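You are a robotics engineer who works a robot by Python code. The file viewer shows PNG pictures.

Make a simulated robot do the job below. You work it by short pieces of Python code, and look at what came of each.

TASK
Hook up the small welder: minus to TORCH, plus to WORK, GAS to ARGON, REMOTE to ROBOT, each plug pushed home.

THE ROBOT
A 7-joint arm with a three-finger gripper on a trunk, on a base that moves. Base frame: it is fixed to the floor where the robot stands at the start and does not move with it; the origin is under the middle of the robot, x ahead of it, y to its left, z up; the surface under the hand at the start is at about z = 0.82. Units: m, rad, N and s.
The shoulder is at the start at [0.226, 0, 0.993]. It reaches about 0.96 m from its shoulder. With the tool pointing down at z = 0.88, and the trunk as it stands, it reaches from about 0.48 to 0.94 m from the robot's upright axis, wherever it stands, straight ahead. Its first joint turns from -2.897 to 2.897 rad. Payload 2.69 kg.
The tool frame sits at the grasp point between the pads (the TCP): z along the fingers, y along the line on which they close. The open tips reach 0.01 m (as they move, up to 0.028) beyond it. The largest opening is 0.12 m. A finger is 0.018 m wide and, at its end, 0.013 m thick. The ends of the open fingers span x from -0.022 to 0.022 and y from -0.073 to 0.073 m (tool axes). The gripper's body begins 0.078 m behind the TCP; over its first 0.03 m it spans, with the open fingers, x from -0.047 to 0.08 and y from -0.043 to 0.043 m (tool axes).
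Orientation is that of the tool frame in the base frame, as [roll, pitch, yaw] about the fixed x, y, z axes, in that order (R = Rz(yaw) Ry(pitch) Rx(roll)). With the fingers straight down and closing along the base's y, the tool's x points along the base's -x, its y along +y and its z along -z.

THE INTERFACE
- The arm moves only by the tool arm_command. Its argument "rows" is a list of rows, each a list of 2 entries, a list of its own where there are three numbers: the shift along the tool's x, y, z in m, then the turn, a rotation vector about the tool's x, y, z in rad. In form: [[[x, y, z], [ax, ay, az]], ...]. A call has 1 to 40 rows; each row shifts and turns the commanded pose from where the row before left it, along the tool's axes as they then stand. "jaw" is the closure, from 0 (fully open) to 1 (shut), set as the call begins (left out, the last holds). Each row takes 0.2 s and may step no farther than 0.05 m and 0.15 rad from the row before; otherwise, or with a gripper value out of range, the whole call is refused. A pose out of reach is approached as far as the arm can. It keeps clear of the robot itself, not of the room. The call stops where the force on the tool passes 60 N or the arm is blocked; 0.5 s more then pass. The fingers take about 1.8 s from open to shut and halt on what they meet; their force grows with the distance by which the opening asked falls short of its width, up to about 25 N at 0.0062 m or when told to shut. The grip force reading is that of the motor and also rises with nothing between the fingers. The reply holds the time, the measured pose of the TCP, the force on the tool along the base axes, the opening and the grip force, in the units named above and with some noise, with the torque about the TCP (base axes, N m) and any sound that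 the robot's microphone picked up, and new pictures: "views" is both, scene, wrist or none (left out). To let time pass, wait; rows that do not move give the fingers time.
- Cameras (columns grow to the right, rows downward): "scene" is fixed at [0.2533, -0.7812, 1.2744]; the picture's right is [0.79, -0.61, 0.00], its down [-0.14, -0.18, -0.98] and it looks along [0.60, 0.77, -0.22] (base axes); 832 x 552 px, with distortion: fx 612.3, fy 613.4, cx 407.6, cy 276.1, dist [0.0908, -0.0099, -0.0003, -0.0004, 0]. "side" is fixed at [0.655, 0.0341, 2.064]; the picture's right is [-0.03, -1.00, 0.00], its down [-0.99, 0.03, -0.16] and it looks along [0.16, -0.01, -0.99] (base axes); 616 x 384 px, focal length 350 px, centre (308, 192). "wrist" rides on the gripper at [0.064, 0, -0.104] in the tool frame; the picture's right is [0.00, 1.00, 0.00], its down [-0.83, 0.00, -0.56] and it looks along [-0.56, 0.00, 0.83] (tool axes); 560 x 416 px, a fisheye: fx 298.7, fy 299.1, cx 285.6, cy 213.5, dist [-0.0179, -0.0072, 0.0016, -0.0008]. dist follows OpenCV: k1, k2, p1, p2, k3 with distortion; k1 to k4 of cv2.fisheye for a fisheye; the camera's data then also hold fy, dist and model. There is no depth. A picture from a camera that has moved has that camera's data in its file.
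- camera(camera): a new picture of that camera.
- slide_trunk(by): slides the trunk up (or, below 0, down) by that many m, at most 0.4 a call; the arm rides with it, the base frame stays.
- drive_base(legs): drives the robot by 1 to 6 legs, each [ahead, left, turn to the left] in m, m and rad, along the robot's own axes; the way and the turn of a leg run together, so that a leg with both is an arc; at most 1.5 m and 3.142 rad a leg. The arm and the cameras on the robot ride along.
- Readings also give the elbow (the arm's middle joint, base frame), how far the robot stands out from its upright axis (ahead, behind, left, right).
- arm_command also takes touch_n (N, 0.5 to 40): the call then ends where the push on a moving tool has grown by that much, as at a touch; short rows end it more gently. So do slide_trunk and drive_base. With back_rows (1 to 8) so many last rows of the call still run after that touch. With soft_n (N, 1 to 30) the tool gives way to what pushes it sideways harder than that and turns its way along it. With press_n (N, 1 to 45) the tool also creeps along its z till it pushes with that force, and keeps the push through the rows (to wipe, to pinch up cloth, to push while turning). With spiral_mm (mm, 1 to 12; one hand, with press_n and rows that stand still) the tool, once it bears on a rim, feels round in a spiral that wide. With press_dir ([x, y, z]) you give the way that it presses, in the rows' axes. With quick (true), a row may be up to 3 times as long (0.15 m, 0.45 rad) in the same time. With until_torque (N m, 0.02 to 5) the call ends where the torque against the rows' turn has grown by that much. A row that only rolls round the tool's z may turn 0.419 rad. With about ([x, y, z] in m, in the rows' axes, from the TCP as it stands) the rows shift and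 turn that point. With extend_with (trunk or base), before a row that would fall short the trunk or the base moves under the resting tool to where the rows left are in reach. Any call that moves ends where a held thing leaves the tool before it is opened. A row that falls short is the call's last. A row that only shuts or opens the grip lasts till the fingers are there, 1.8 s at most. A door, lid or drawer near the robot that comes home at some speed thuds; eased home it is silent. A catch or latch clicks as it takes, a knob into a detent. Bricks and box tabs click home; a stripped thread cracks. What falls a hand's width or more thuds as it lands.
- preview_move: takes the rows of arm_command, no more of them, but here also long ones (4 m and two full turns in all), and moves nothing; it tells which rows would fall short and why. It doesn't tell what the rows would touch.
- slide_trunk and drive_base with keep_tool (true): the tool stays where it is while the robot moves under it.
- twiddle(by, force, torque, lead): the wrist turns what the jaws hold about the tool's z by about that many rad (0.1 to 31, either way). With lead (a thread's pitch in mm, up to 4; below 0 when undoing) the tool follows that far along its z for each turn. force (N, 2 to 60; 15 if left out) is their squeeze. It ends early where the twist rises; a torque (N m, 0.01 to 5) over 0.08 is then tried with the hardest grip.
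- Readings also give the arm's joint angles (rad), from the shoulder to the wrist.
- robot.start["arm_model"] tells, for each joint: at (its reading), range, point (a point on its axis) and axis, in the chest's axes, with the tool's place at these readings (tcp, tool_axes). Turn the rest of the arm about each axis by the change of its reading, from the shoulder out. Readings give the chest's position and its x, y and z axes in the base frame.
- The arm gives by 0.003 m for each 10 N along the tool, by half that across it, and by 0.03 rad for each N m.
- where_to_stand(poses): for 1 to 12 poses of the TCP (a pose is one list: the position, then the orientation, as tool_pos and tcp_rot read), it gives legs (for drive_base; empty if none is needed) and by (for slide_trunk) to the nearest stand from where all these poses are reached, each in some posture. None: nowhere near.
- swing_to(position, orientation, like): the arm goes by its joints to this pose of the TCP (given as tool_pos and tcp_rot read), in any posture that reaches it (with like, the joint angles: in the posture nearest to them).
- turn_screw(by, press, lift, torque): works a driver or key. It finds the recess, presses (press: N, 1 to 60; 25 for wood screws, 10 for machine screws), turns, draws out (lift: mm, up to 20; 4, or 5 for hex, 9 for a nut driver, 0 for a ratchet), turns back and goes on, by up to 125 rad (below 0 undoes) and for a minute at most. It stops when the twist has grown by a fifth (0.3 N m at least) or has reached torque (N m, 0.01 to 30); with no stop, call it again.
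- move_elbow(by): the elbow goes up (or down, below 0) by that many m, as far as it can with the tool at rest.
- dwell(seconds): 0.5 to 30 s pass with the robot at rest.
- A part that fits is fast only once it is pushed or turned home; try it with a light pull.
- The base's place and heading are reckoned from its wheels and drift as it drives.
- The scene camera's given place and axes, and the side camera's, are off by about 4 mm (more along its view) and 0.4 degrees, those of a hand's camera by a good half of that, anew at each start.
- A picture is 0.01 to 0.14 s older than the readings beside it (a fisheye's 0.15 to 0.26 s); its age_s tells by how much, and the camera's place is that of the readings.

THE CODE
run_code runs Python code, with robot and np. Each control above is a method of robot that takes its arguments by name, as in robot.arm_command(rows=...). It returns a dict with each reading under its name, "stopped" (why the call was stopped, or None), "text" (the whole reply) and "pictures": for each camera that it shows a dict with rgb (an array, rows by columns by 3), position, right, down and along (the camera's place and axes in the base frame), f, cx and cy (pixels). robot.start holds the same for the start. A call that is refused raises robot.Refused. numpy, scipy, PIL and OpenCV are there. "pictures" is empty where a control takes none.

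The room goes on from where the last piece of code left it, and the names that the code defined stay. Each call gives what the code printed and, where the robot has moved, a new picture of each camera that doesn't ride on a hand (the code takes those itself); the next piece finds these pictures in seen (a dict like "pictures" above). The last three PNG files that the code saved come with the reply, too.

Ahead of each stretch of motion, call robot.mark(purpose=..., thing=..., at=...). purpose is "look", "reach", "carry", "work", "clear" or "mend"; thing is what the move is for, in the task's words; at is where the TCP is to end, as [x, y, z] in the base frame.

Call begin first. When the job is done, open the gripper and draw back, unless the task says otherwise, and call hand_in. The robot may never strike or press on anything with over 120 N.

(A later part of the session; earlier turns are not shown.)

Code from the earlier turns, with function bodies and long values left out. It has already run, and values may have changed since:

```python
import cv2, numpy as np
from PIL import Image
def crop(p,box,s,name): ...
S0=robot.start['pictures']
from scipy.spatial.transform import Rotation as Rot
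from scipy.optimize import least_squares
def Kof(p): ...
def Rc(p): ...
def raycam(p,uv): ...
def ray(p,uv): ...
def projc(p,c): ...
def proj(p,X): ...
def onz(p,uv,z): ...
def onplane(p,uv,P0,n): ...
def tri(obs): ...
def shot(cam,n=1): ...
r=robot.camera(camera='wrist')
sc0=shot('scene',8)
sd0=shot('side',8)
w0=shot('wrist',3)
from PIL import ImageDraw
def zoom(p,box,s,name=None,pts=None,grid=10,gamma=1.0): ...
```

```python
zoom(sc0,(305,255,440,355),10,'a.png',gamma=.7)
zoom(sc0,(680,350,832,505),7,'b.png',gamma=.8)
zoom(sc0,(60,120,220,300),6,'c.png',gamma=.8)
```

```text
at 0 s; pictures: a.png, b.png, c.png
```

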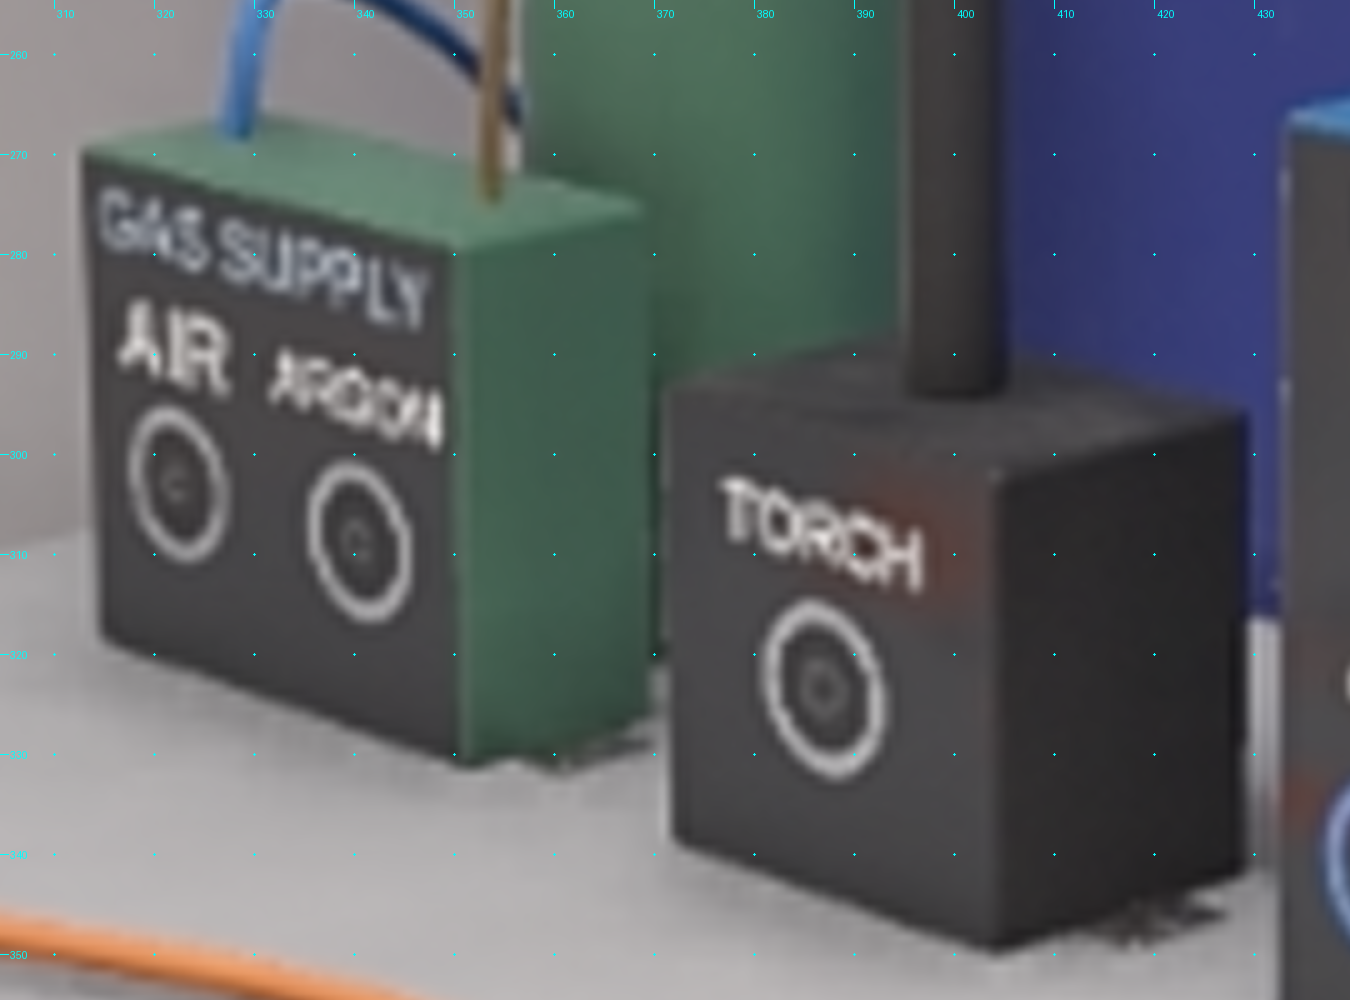

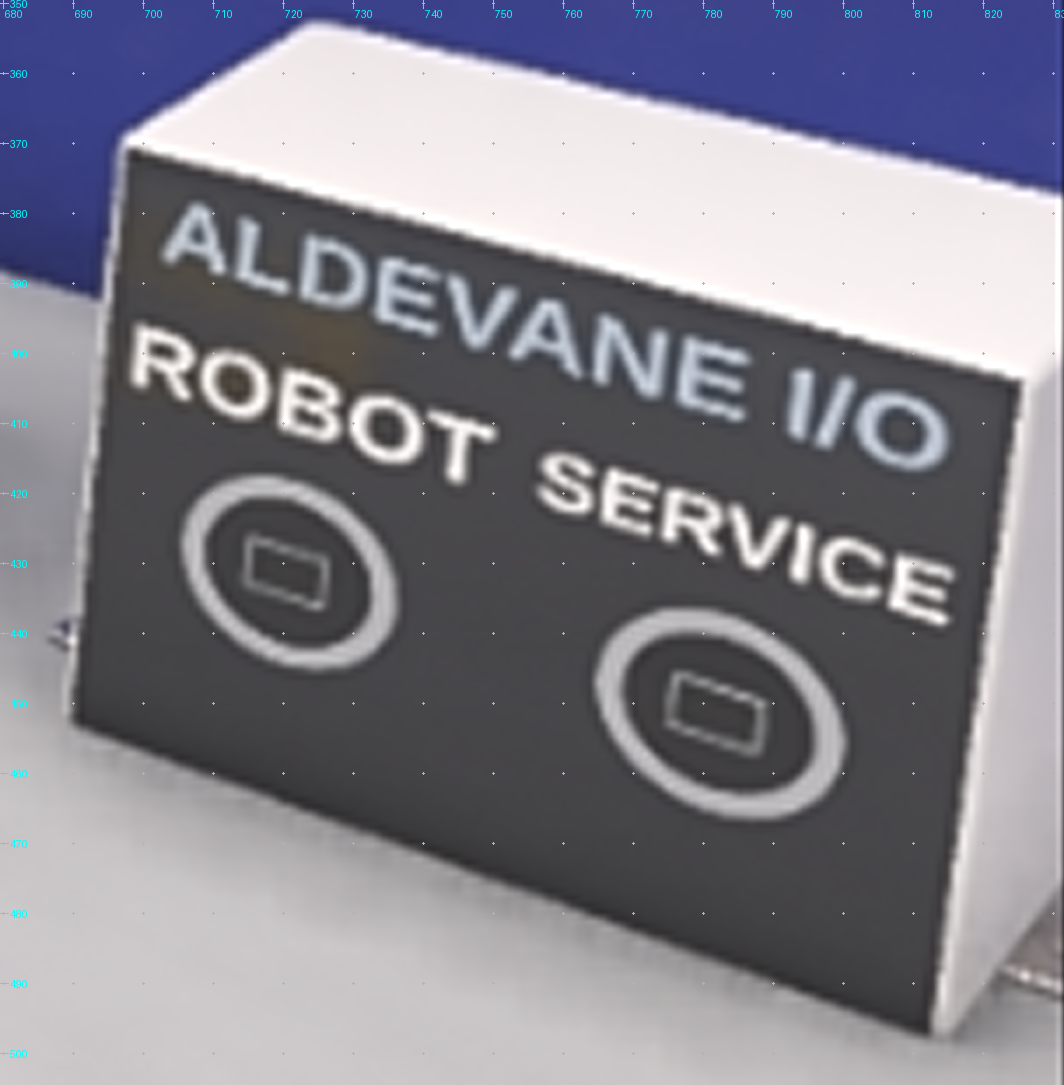

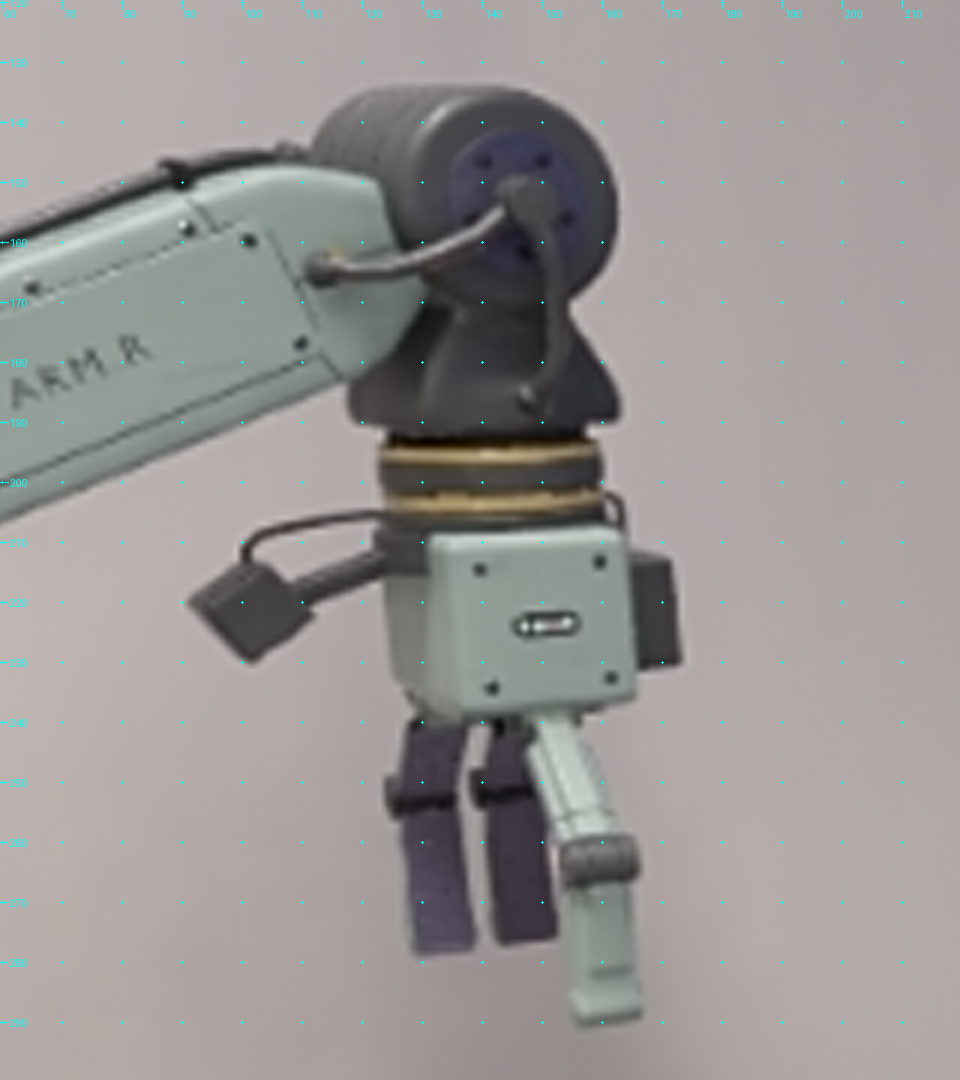

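```python
F={ # scene, side, wrist
'W_bl':((432.5,360.3),(279.6,150.0),None),'W_br':((533.7,396.3),(345.8,140.2),None),
'W_tl':((433.2,266.3),(274.6,131.6),None),'W_tr':((538.7,288.0),(353.0,120.5),None),
'K_bl':((576.6,411.8),(368.6,136.8),None),'K_br':((639.5,434.5),(397.0,133.0),None),
'I_bl':((689.0,452.8),(418.0,130.0),None),'I_br':((813.0,498.0),(456.5,124.4),None),
'I_tl':((696.7,369.8),(428.0,117.5),None),'I_tr':((826.5,403.3),(471.3,111.2),None),
'T_bl':((371.7,339.0),(228.0,157.5),None),'T_br':((404.3,350.2),(257.0,153.0),None),
'G_bl':((314.5,318.5),(168.0,166.3),None),'G_br':((351.0,331.6),(207.8,160.4),None),
'G_tl':((312.6,269.5),(152.0,156.8),None),
'minus':((444.2,341.8),(288.0,145.0),None),'gas':((467.2,349.2),(304.8,142.6),None),'remote':((492.0,357.3),(321.7,140.1),None),'plus':((518.6,365.9),(338.4,137.6),None),
'work':((608.0,394.6),(386.0,130.8),None),'robot':((720.7,431.2),(431.8,124.2),None),'service':((782.1,451.4),(451.4,121.3),None),
'torch':((387.0,323.4),(240.0,152.0),None),'argon':((340.5,308.7),(193.5,158.6),None),'air':((322.3,303.0),(172.8,161.7),None),
'o_far_tip':((259.3,337.8),(191.2,216.6),(286.0,277.0)),'o_near_tip':((244.2,340.4),(194.3,228.0),(275.2,256.6)),
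'g_far_tip':((279.3,360.0),(231.3,221.4),(179.8,259.3)),'g_near_tip':((261.8,365.3),(232.6,232.9),(170.0,235.7)),
'b_far_tip':((341.3,407.4),(314.3,227.6),None),'b_near_tip':((321.0,421.0),(317.4,240.5),None),
'knob':((497.5,315.7),(329.3,133.8),None)}
P={}
for k,v in F.items():
    obs=[(c,np.array(u)) for c,u in zip((sc0,sd0,w0),v) if u is not None]
    P[k],res=tri(obs); print(k,P[k],res.round(1))
B=np.array([P[k] for k in P if k[-3:] in('_bl','_br')])
print(np.polyfit(B[:,1],B[:,0],1),np.polyfit(B[:,1],B[:,2],1))
for uv in [(152,283),(507,235),(467,65),(139,111)]: print(onz(sd0,uv,0.82))
print(onz(sc0,(127,353),.82))
zoom(sd0,(100,250,420,384),5,'a.png',grid=20)
```

```text
W_bl [1.0177 0.1269 0.8284] [ 0.2 -0.  -0.2  0.3]
W_br [ 1.0466 -0.1159  0.828 ] [ 0.3 -0.1 -0.4  0.5]
W_tl [1.0184 0.1273 1.0247] [ 0.5 -0.1 -0.5  0.7]
W_tr [ 1.0465 -0.1167  1.0243] [ 0.5 -0.2 -0.7  0.8]
K_bl [ 1.0561 -0.1994  0.828 ] [ 0.4 -0.1 -0.6  0.7]
K_br [ 1.0678 -0.305   0.8281] [ 0.3 -0.1 -0.5  0.6]
I_bl [ 1.0728 -0.3788  0.8299] [ 0.7 -0.3 -1.5  1.5]
I_br [ 1.0909 -0.5231  0.8289] [ 0.6 -0.3 -1.5  1.2]
I_tl [ 1.0756 -0.3767  0.9537] [ 0.4 -0.2 -0.8  0.8]
I_tr [ 1.0929 -0.5226  0.954 ] [ 0.4 -0.2 -1.   0.7]
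T_bl [0.9957 0.3149 0.8283] [ 0.2 -0.  -0.2  0.3]
T_br [1.0085 0.2097 0.8287] [ 0.3 -0.1 -0.3  0.5]
G_bl [0.97   0.531  0.8298] [ 0.1 -0.  -0.1  0.2]
G_br [0.9871 0.388  0.8287] [ 0.2 -0.  -0.2  0.3]
G_tl [0.9714 0.5342 0.9545] [ 0.2 -0.  -0.1  0.3]
minus [1.0202 0.0939 0.8766] [ 0.3 -0.1 -0.3  0.5]
gas [1.0271 0.0346 0.8764] [ 0.3 -0.1 -0.4  0.5]
remote [ 1.0341 -0.0249  0.8761] [ 0.4 -0.1 -0.5  0.6]
plus [ 1.0411 -0.0838  0.8759] [ 0.4 -0.1 -0.5  0.7]
work [ 1.0601 -0.2526  0.8763] [ 0.5 -0.2 -0.8  0.8]
robot [ 1.0782 -0.4152  0.8766] [ 0.6 -0.3 -1.2  1.1]
service [ 1.0872 -0.486   0.8759] [ 0.5 -0.3 -1.2  1. ]
torch [1.0007 0.2619 0.8771] [ 0.2 -0.  -0.2  0.3]
argon [0.982  0.4242 0.8771] [ 0.3 -0.  -0.2  0.4]
air [0.9738 0.4959 0.8769] [ 0.2 -0.  -0.1  0.2]
o_far_tip [0.7804 0.44   0.8376] [-0.9  2.2 -0.   1.2  0.1  1.7]
o_near_tip [0.7398 0.427  0.8433] [-1.3  2.4 -0.2  1.2 -0.   1.8]
g_far_tip [0.7594 0.3013 0.832 ] [-1.2  2.4 -0.2  1.2 -0.1  2.1]
g_near_tip [0.7199 0.2971 0.8321] [-1.4  2.2 -0.4  1.  -0.2  1.9]
b_far_tip [0.7295 0.0109 0.8496] [ 0.3 -0.  -0.3  0.5]
b_near_tip [0.6863 0.001  0.843 ] [ 0.1 -0.  -0.1  0.2]
knob [ 1.0253 -0.0448  0.9625] [ 0.8 -0.2 -0.9  1.2]
[-0.1145  1.0319] [0.0002 0.8287]
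[0.5607 0.5761 0.82  ]
[ 0.6852 -0.6697  0.82  ]
[ 1.3352 -0.5977  0.82  ]
[1.1896 0.6502 0.82  ]
[0.549 0.582 0.82 ]
at 0 s; pictures: a.png
```

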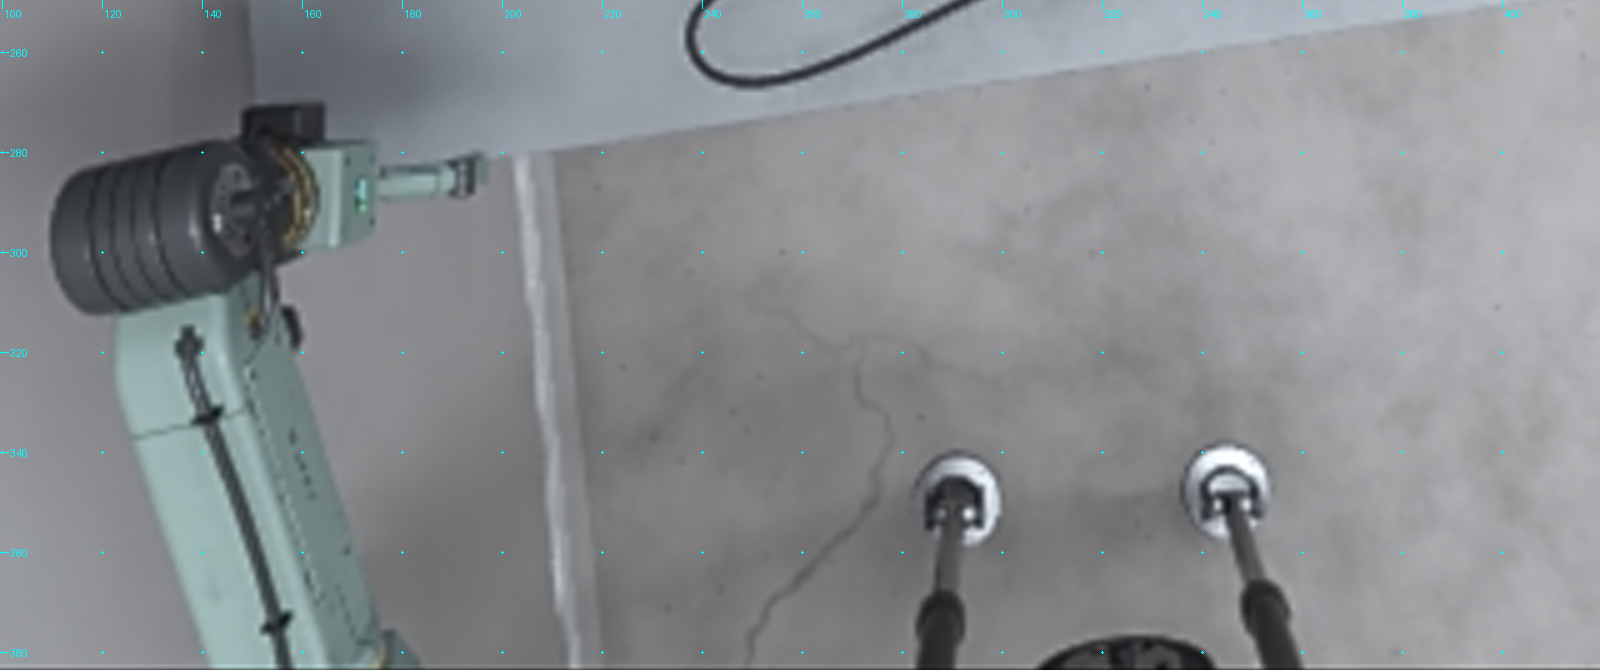

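```python
AM=robot.start['arm_model']; q0=np.array(AM['at']); QR=np.array(AM['range'])
def fk(q,chest):
    R=np.eye(3); t=np.zeros(3); pts=[]
    for i in range(7):
        a=np.array(AM['axis'][i]); a/=np.linalg.norm(a); p=np.array(AM['point'][i])
        pts.append(R@p+t+chest)
        Ri=Rot.from_rotvec(a*(q[i]-q0[i])).as_matrix()
        t=R@(p-Ri@p)+t; R=R@Ri
    return R@np.array(AM['tcp'])+t+chest, R@np.array(AM['tool_axes']).T, np.array(pts)
UP=np.array([0,0,1.])
def hv(yaw): return np.array([np.cos(yaw),np.sin(yaw),0])
def Rtool(yaw,tilt):
    a=hv(yaw); z=a*np.sin(tilt)-UP*np.cos(tilt); x=-a*np.cos(tilt)-UP*np.sin(tilt)
    return np.array([x,np.cross(z,x),z]).T
def ik(p,R,chest,qi):
    def f(q):
        a,b,_=fk(q,chest); return np.r_[a-p,0.3*Rot.from_matrix(b@R.T).as_rotvec(),0.002*(q-qi)]
    r=least_squares(f,np.clip(qi,QR[:,0]+.01,QR[:,1]-.01),bounds=(QR[:,0],QR[:,1])); return r.x,np.linalg.norm(r.fun[:6])
D=np.radians
psi=D(6.6); A=hv(psi)
def sp(k): return (P[k]-0.028*A+UP*0.013,Rtool(psi,D(17)))
def gp(x,y,yaw): return (np.array([x,y,0.853]),Rtool(D(yaw),D(17)))
seq=[('of',gp(.795,.405,112)),('minus',sp('minus')),('on',gp(.757,.395,116)),('torch',sp('torch')),('bf',gp(.712,.045,-63)),('plus',sp('plus')),('bn',gp(.672,.035,-70)),('work',sp('work')),
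('gf',gp(.766,.25,98)),('gas',sp('gas')),('gn',gp(.726,.245,97)),('argon',sp('argon')),('yn',gp(.785,.008,100)),('remote',sp('remote')),('yf',gp(.825,.015,100)),('robot',sp('robot'))]
for q4 in (0.035,0.2,0.4,0.6,0.8,1,2,2.3,2.56):
    q=q0.copy();q[3]=q4;pts=fk(q,np.zeros(3))[2];print(q4,np.linalg.norm(pts[5]-pts[1]).round(3),end='; ')
for base in [(0.19,-0.07),(0.22,-0.07)]:
    chest=np.array([0.1263+base[0],base[1],0.9925]); q=q0.copy(); p,R,_=fk(q,chest); print('\n',base)
    for k,(p1,R1) in seq:
        rv=Rot.from_matrix(R1@R.T).as_rotvec()
        for s in np.linspace(0,1,8)[1:]:
            q,e=ik(p+(p1-p)*s,Rot.from_rotvec(rv*s).as_matrix()@R,chest,q)
        p,R=p1,R1; print(k,q.round(2),round(e,4),fk(q,chest)[2][3].round(2))
print(robot.where_to_stand(poses=[list(map(float,np.r_[p,Rot.from_matrix(R).as_euler('xyz')])) for k,(p,R) in seq if k not in('gas','remote','yf','gf')])['text'])
```

```text
0.035 0.721; 0.2 0.723; 0.4 0.72; 0.6 0.709; 0.8 0.691; 1 0.666; 2 0.448; 2.3 0.358; 2.56 0.274; 
 (0.19, -0.07)
of [-1.53  1.77  1.57  1.46 -1.48 -1.68 -1.87] 0.0 [0.46 0.28 1.06]
minus [-1.12  1.74  1.42  1.63 -1.57 -1.48 -0.65] 0.0 [0.6  0.23 1.06]
on [-1.63  1.77  1.55  1.59 -1.5  -1.7  -1.96] 0.0 [0.43 0.28 1.07]
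torch [-1.29  1.7   1.4   1.4  -1.6  -1.47 -0.24] 0.0 [0.55 0.26 1.04]
bf [-1.75  1.49  1.25  2.39 -1.88 -1.57  0.42] 0.0 [0.39 0.29 0.97]
plus [-0.8   1.8   1.48  1.64 -1.56 -1.48 -0.98] 0.0 [0.69 0.16 1.08]
bn [-1.8   1.41  1.2   2.48 -1.92 -1.66  0.5 ] 0.0 [0.37 0.29 0.95]
work [-0.38  1.8   1.51  1.41 -1.51 -1.54 -1.15] 0.0 [0.75 0.03 1.07]
gf [-1.64  1.8   1.48  2.   -1.55 -1.7  -2.07] 0.0 [0.43 0.28 1.08]
gas [-1.03  1.75  1.42  1.66 -1.56 -1.49 -0.77] 0.0 [0.63 0.21 1.06]
gn [-1.75  1.79  1.45  2.13 -1.56 -1.69 -2.07] 0.0 [0.39 0.28 1.08]
argon [-1.23  1.69  1.39  0.85 -1.62 -1.49  0.25] 0.0 [0.57 0.25 1.04]
yn [-1.17  1.88  1.48  2.2  -1.77 -1.74 -2.77] 0.0 [0.58 0.23 1.11]
remote [-0.92  1.77  1.44  1.67 -1.55 -1.49 -0.88] 0.0 [0.66 0.19 1.07]
yf [-1.11  1.89  1.52  2.07 -1.75 -1.73 -2.69] 0.0 [0.6  0.22 1.11]
robot [ 0.11  1.8   1.62  0.89 -1.51 -1.54 -1.11] 0.0 [ 0.76 -0.14  1.07]

 (0.22, -0.07)
of [-1.62  1.77  1.56  1.55 -1.49 -1.68 -1.87] 0.0 [0.46 0.28 1.07]
minus [-1.2   1.74  1.4   1.75 -1.58 -1.48 -0.69] 0.0 [0.61 0.25 1.06]
on [-1.72  1.78  1.54  1.67 -1.5  -1.7  -1.96] 0.0 [0.43 0.28 1.07]
torch [-1.37  1.7   1.39  1.51 -1.61 -1.47 -0.27] 0.0 [0.55 0.27 1.04]
bf [-1.83  1.47  1.23  2.46 -1.91 -1.59  0.43] 0.0 [0.39 0.29 0.97]
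plus [-0.86  1.82  1.47  1.76 -1.58 -1.47 -1.04] 0.0 [0.7  0.17 1.09]
bn [-1.88  1.38  1.17  2.55 -1.95 -1.69  0.51] 0.0 [0.37 0.28 0.94]
work [-0.43  1.82  1.51  1.54 -1.53 -1.54 -1.23] 0.0 [0.78 0.04 1.08]
gf [-1.72  1.81  1.47  2.09 -1.57 -1.68 -2.07] 0.0 [0.43 0.28 1.08]
gas [-1.1   1.76  1.41  1.78 -1.57 -1.48 -0.82] 0.0 [0.64 0.23 1.06]
gn [-1.84  1.8   1.44  2.2  -1.58 -1.68 -2.05] 0.0 [0.39 0.28 1.08]
argon [-1.34  1.68  1.39  1.01 -1.63 -1.49  0.2 ] 0.0 [0.56 0.27 1.04]
yn [-1.23  1.92  1.46  2.29 -1.81 -1.7  -2.8 ] 0.0 [0.59 0.24 1.12]
remote [-0.99  1.79  1.43  1.78 -1.57 -1.48 -0.94] 0.0 [0.67 0.2  1.07]
yf [-1.17  1.93  1.51  2.16 -1.79 -1.69 -2.73] 0.0 [0.61 0.23 1.12]
robot [ 0.04  1.82  1.63  1.07 -1.54 -1.54 -1.22] 0.0 [ 0.79 -0.12  1.08]
legs: [[0.225, -0.075, 0.0]]
by: 0.0
at 0 s; pictures: scene, side
```

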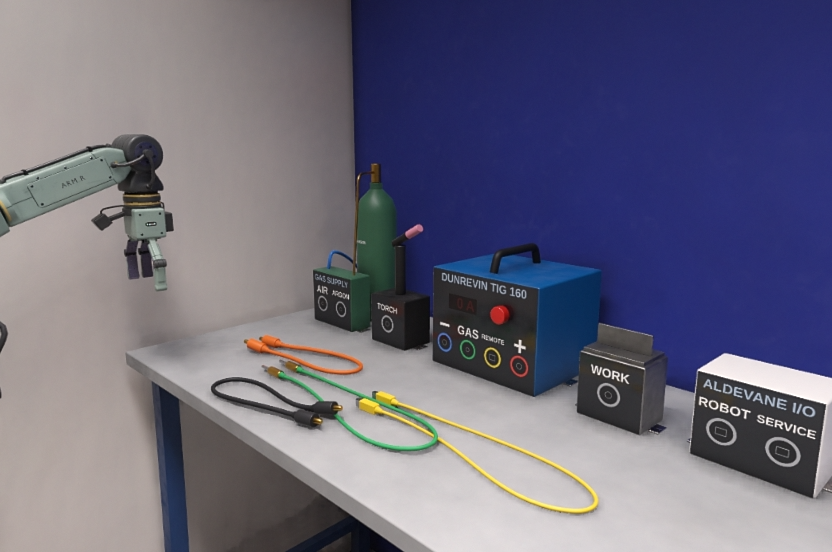

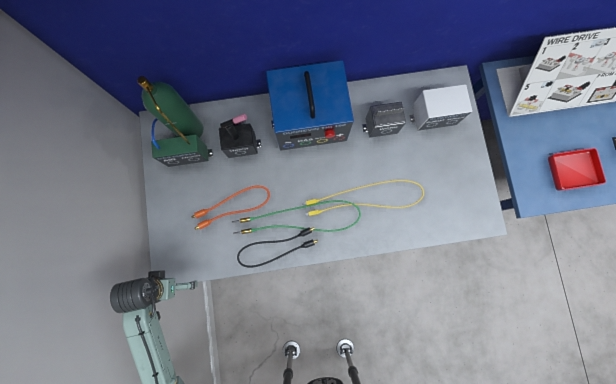

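```python
LOG=[]
def show(r):
    global last
    last=r; LOG.append({k:v for k,v in r.items() if k!='pictures'})
    skip=('trunk','stands','chest axes')
    print(' | '.join(l for l in r['text'].split('\n') if not l.startswith(skip)))
    return r
def pose(r=None):
    r=r or last
    return np.array(r['tool_pos']),Rot.from_euler('xyz',r['tcp_rot']).as_matrix()
robot.mark(purpose='reach',thing='orange lead, plug for minus',at=[0.764,0.369,1.0])
r=show(robot.drive_base(legs=[[0.2,-0.07,0.0]]))
ws=[robot.camera(camera='wrist')['pictures']['wrist'] for i in range(4)]
for w in ws: print(w['position'],w['right'],w['along'])
w1=shot('wrist',6)
zoom(w1,(0,0,560,416),2.5,'a.png',grid=20)
```

```text
time_s: 1.9 | tool_pos: [0.7657, 0.3695, 1.0002] | tcp_rot: [-3.141, 0.001, -3.141] | ft_force: [0.5, 0.1, -0.4] | moment: [-0.04, 0.0, -0.05] | gripper_width: 0.1198 | grasp_force: 0.2 | joint angles: [-1.625, 1.861, 1.271, 1.354, -1.805, -1.915, 0.185] | elbow: [0.4406, 0.2747, 1.1067] | robot x, y, heading: [0.2002, -0.0687, 0.002] | chest position: [0.3255, -0.0697, 0.9924]
[0.7017 0.3697 1.1042] [-0.0049  1.      0.0001] [ 0.5558  0.0028 -0.8314]
[0.7017 0.3697 1.1042] [-0.0049  1.      0.0001] [ 0.5558  0.0028 -0.8314]
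[0.7017 0.3697 1.1042] [-0.0049  1.      0.0001] [ 0.5558  0.0028 -0.8314]
[0.7017 0.3697 1.1042] [-0.0049  1.      0.0001] [ 0.5558  0.0028 -0.8314]
at 2 s; pictures: scene, side, a.png
```

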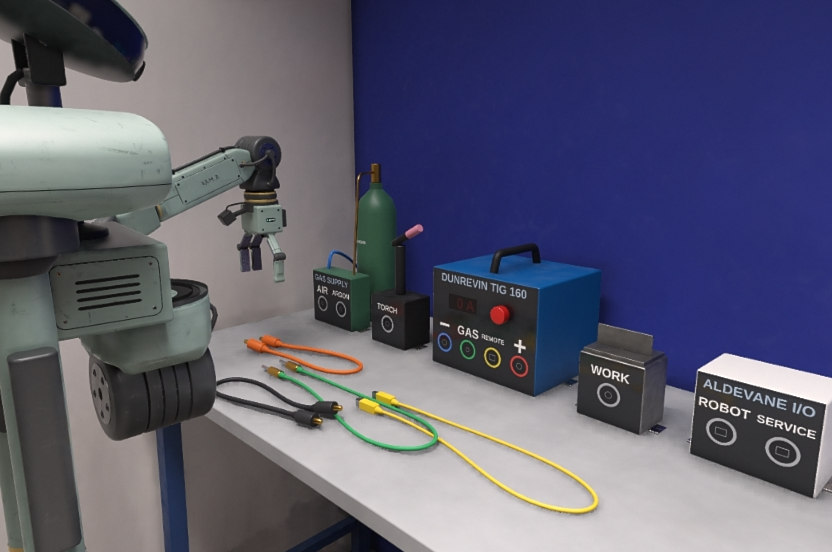

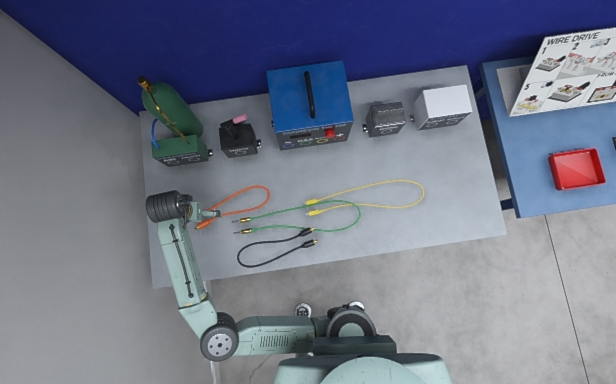

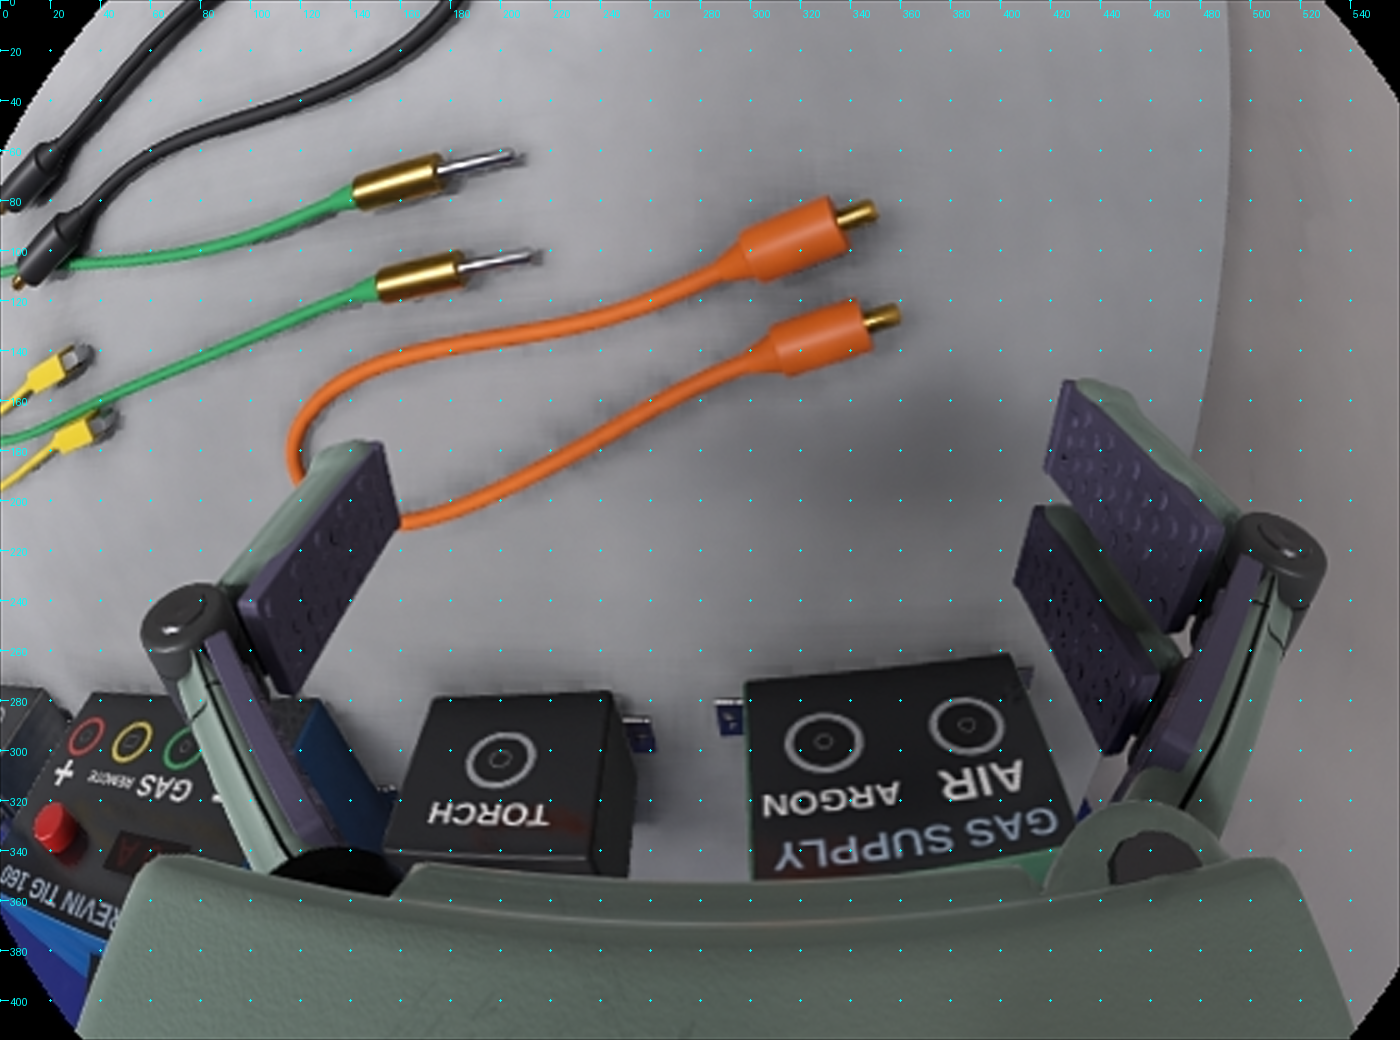

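```python
zoom(w1,(270,65,380,165),12,'a.png')
zoom(w1,(125,45,235,135),12,'b.png')
zoom(w1,(10,250,430,345),4,'c.png',gamma=.8)
```

```text
at 2 s; pictures: a.png, b.png, c.png
```

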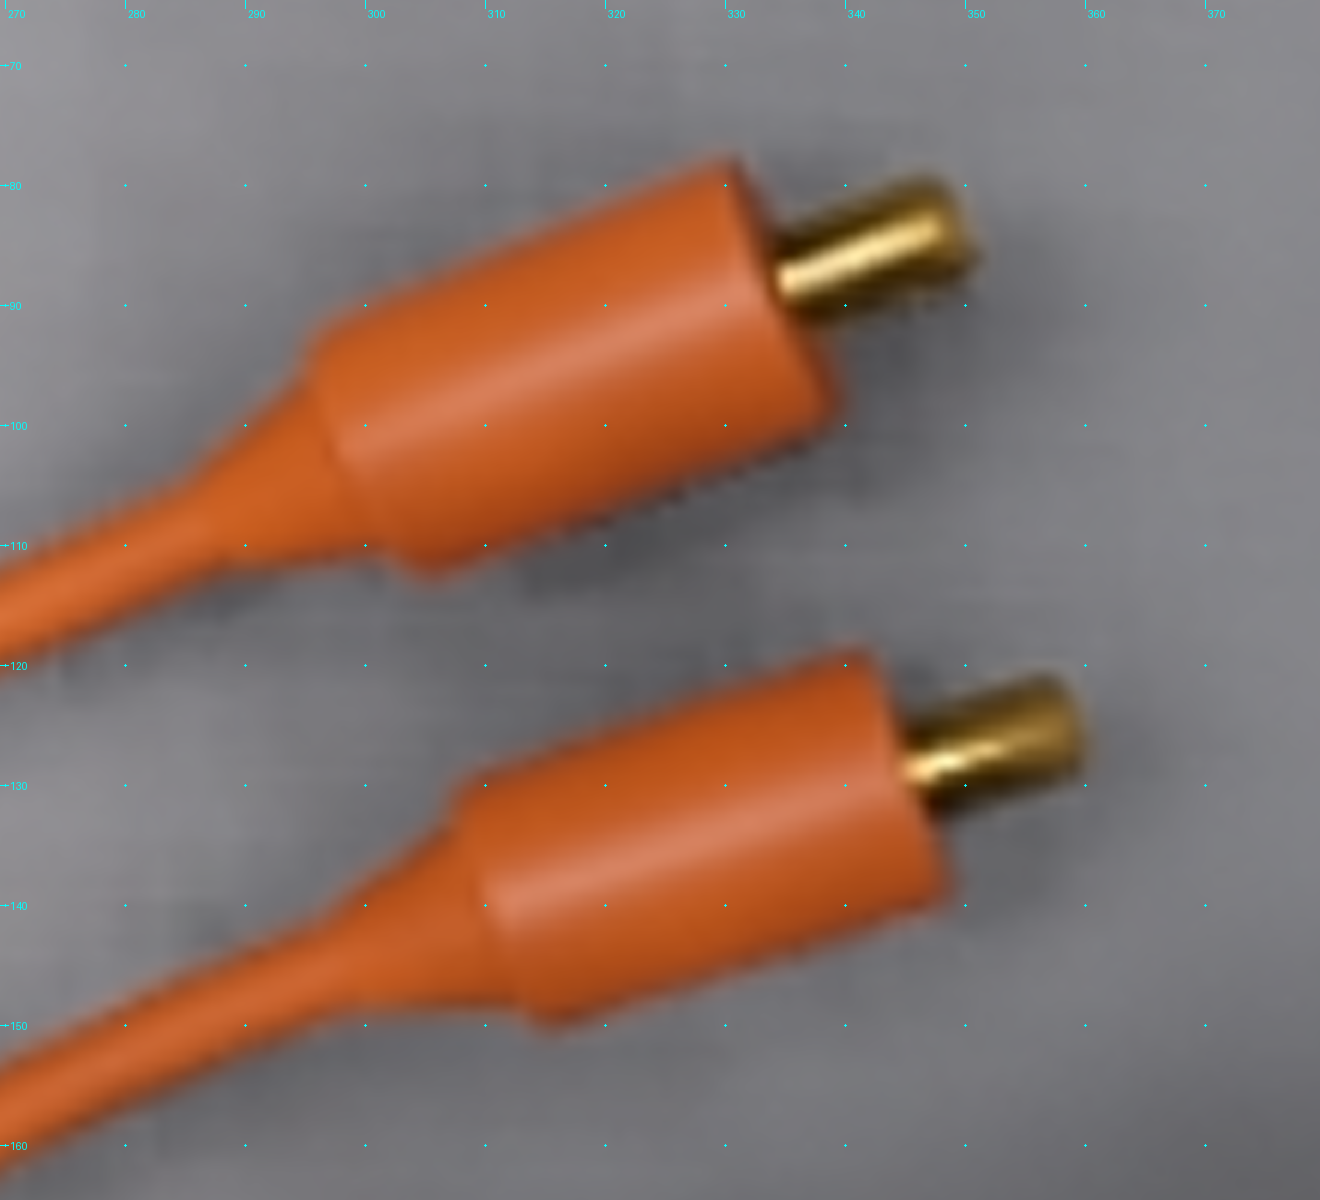

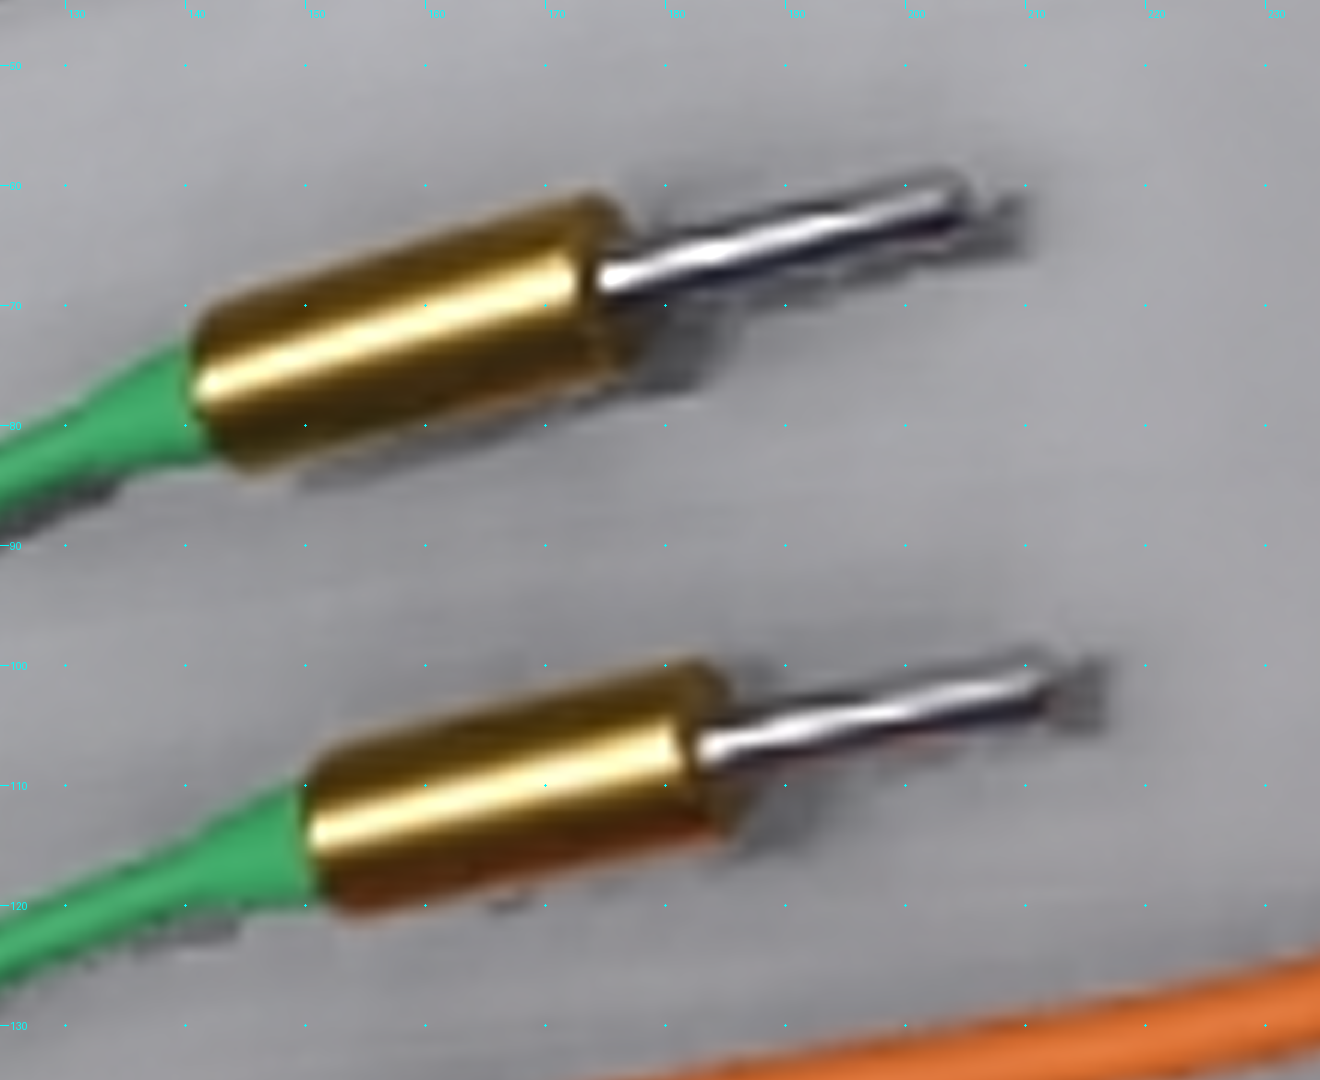

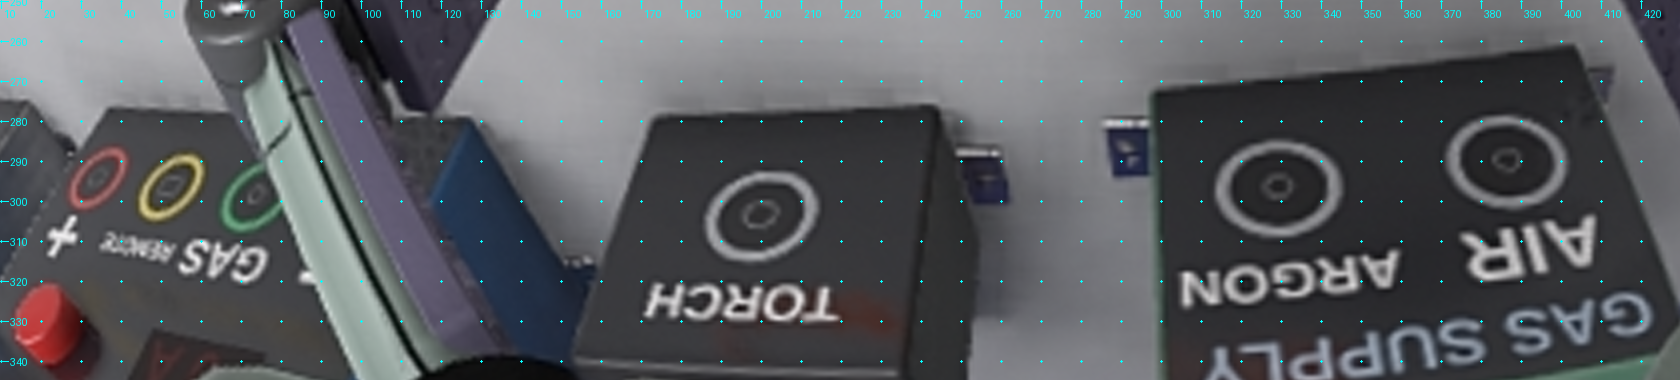

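```python
p_,R_=pose()
print('cam in tool',R_.T@(w1['position']-p_),'\n',R_.T@Rc(w1))
p0_,R0_=pose(robot.start)
print('cam in tool',R0_.T@(w0['position']-p0_),'\n',R0_.T@Rc(w0))
CAMS={'sc':sc0,'sd':sd0,'w0':w0,'w1':w1}
OBS=[]
for k,v in F.items():
    if k=='knob': continue
    for c,u in zip(('sc','sd','w0'),v):
        if u is not None: OBS.append((c,k,np.array(u),0.8 if 'tip' in k else (0.5 if '_' in k else 0.3)))
def addobs(c,d,s=0.5):
    for k,u in d.items(): OBS.append((c,k,np.array(u,float),s))
addobs('w1',{'plus':(34.3,294.2),'remote':(52.3,296.3),'gas':(74.1,298.2),'torch':(199.9,303.3),'argon':(329.0,296.1),'air':(386.4,289.6)},0.4)
addobs('w1',{'T_bl':(243.5,275.8),'T_br':(173.0,278.5),'G_br':(297.3,272.5),'G_bl':(403.5,260.7),'W_bl':(127,279),'W_br':(37,276.3)},0.8)
addobs('w1',{'o_far_tip':(359.6,124.5),'o_near_tip':(350.1,82.8),'g_far_tip':(212.3,101.0),'g_near_tip':(205.0,60.9)},0.6)
def adj(p,d):
    q=dict(p); R=Rc(p); q['position']=p['position']+R@d[:3]; R=R@Rot.from_rotvec(d[3:]).as_matrix()
    q['right'],q['down'],q['along']=R.T; return q
SOCK=['minus','gas','remote','plus','work','robot','service','torch','argon','air']
EXTRA=[]
def bundle(verbose=True):
    global CAL,P,ZT,ZS,CC
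    names=sorted({o[1] for o in OBS}); cams=list(CAMS)
    def unpack(x):
        cal={c:x[6*i:6*i+6] for i,c in enumerate(cams+['mount'])}; n=6*len(cams)+6
        return cal,dict(zip(names,x[n+2:].reshape(-1,3))),x[n],x[n+1]
    def cc(cal): return {c:adj(CAMS[c],cal[c]+(cal['mount'] if c[0]=='w' else 0)) for c in cams}
    by={c:[o for o in OBS if o[0]==c] for c in cams}
    def f(x):
        cal,Q,zt,zs=unpack(x); C=cc(cal); r=[]
        for c in cams:
            if by[c]: r.append(((proj(C[c],np.array([Q[o[1]] for o in by[c]]))-np.array([o[2] for o in by[c]]))/np.array([o[3] for o in by[c]])[:,None]).ravel())
            if c in('sc','sd'): r.append(cal[c]/[.004,.004,.007,.005,.005,.005])
            elif c=='w0': R=Rc(w0); r.append(np.r_[R@cal[c][:3]/[.003,.003,.0006],R@cal[c][3:]/[.0015,.0015,.004]])
            else: r.append(cal[c]/[.0004,.0004,.0004,.0012,.0012,.0012])
        r.append(cal['mount']/[.0017,.0017,.003,.003,.003,.003])
        r.append([(Q[k][2]-zt)/.0005 for k in names if k[-3:] in('_bl','_br')])
        r.append([(Q[k][2]-zs)/.0003 for k in SOCK])
        for e in EXTRA: r.append(np.atleast_1d(e(cal,Q,zt,zs)))
        return np.concatenate(r)
    x0=np.r_[np.zeros(6*len(cams)+6),.825,.874,np.concatenate([P[k] for k in names])]
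    s=least_squares(f,x0,x_scale=.001,loss='soft_l1',f_scale=2)
    CAL,Q,ZT,ZS=unpack(s.x); P.update(Q); CC=cc(CAL)
    sd=np.sqrt(np.diag(np.linalg.inv(s.jac.T@s.jac))); n=6*len(cams)+6
    if verbose:
        print('rms',np.sqrt(np.mean(s.fun**2)),'ZT',ZT,sd[n],'ZS',ZS)
        for c in CAL: print(c,CAL[c])
        print('mount sd',sd[n-6:n])
        for k in names:
            if k in SOCK or 'tip' in k: print(k,P[k])
        for c,k,u,s_ in OBS:
            e=proj(CC[c],P[k])-u
            if np.abs(e).max()>1.2: print('  res',c,k,e)
bundle()
tips=np.array([[.009,-.06,.01],[-.009,-.06,.01],[.022,.06,.01],[.004,.06,.01],[-.004,.06,.01],[-.022,.06,.01]])
u=proj(w1,tips@R_.T+p_); print(u); print(proj(adj(w1,CAL['mount']),tips@R_.T+p_))
a=zoom(w1,(85,165,175,285),8,None,pts=u); b=zoom(w1,(395,140,505,260),8,None,pts=u)
def hcat(ims,name):
    W=sum(i.width for i in ims);H=max(i.height for i in ims);o=Image.new('RGB',(W,H));x=0
    for i in ims:o.paste(i,(x,0));x+=i.width
    o.save(name)
hcat([a,b],'a.png')
```

```text
cam in tool [ 0.0639  0.0002 -0.1041] 
 [[ 0.0043 -0.8319 -0.5549]
 [ 1.      0.0031  0.003 ]
 [-0.0007 -0.5549  0.8319]]
cam in tool [ 0.062  -0.0004 -0.1027] 
 [[ 0.003  -0.8314 -0.5557]
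 [ 1.      0.0022  0.0022]
 [-0.0006 -0.5557  0.8314]]
rms 0.2885445335594213 ZT 0.8225216983591215 0.0032009190542898083 ZS 0.8704368315483104
sc [-0.001   0.0018 -0.0047 -0.0031  0.      0.0011]
sd [ 0.0011  0.0012  0.0059 -0.0031 -0.0016  0.0013]
w0 [-0.0003  0.0002  0.0002  0.      0.0001 -0.0001]
w1 [ 0.      0.     -0.     -0.0001  0.0001 -0.0002]
mount [ 0.0003  0.0008 -0.0007 -0.0007  0.0007 -0.0015]
mount sd [0.0017 0.0017 0.0026 0.0028 0.0023 0.0021]
air [0.9713 0.4964 0.8704]
argon [0.9794 0.4245 0.8704]
b_far_tip [0.727  0.0112 0.8438]
b_near_tip [0.6837 0.0014 0.8372]
g_far_tip [0.7595 0.3015 0.8302]
g_near_tip [0.7201 0.2969 0.8303]
gas [1.0247 0.0339 0.8704]
minus [1.018  0.0934 0.8704]
o_far_tip [0.7804 0.4405 0.8362]
o_near_tip [0.7399 0.427  0.8419]
plus [ 1.0387 -0.0851  0.8704]
remote [ 1.0317 -0.0259  0.8704]
robot [ 1.0769 -0.4173  0.8705]
service [ 1.0853 -0.4887  0.8704]
torch [0.9984 0.262  0.8705]
work [ 1.0582 -0.2542  0.8704]
[[152.4483 174.2248]
 [160.2051 207.6016]
 [422.091  148.6592]
 [414.395  184.7009]
 [410.8552 199.5165]
 [402.8805 230.0072]]
[[152.3596 172.3862]
 [159.976  205.6721]
 [420.5653 147.237 ]
 [412.9639 183.1661]
 [409.4665 197.9517]
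 [401.5834 228.4126]]
at 2 s; pictures: a.png
```

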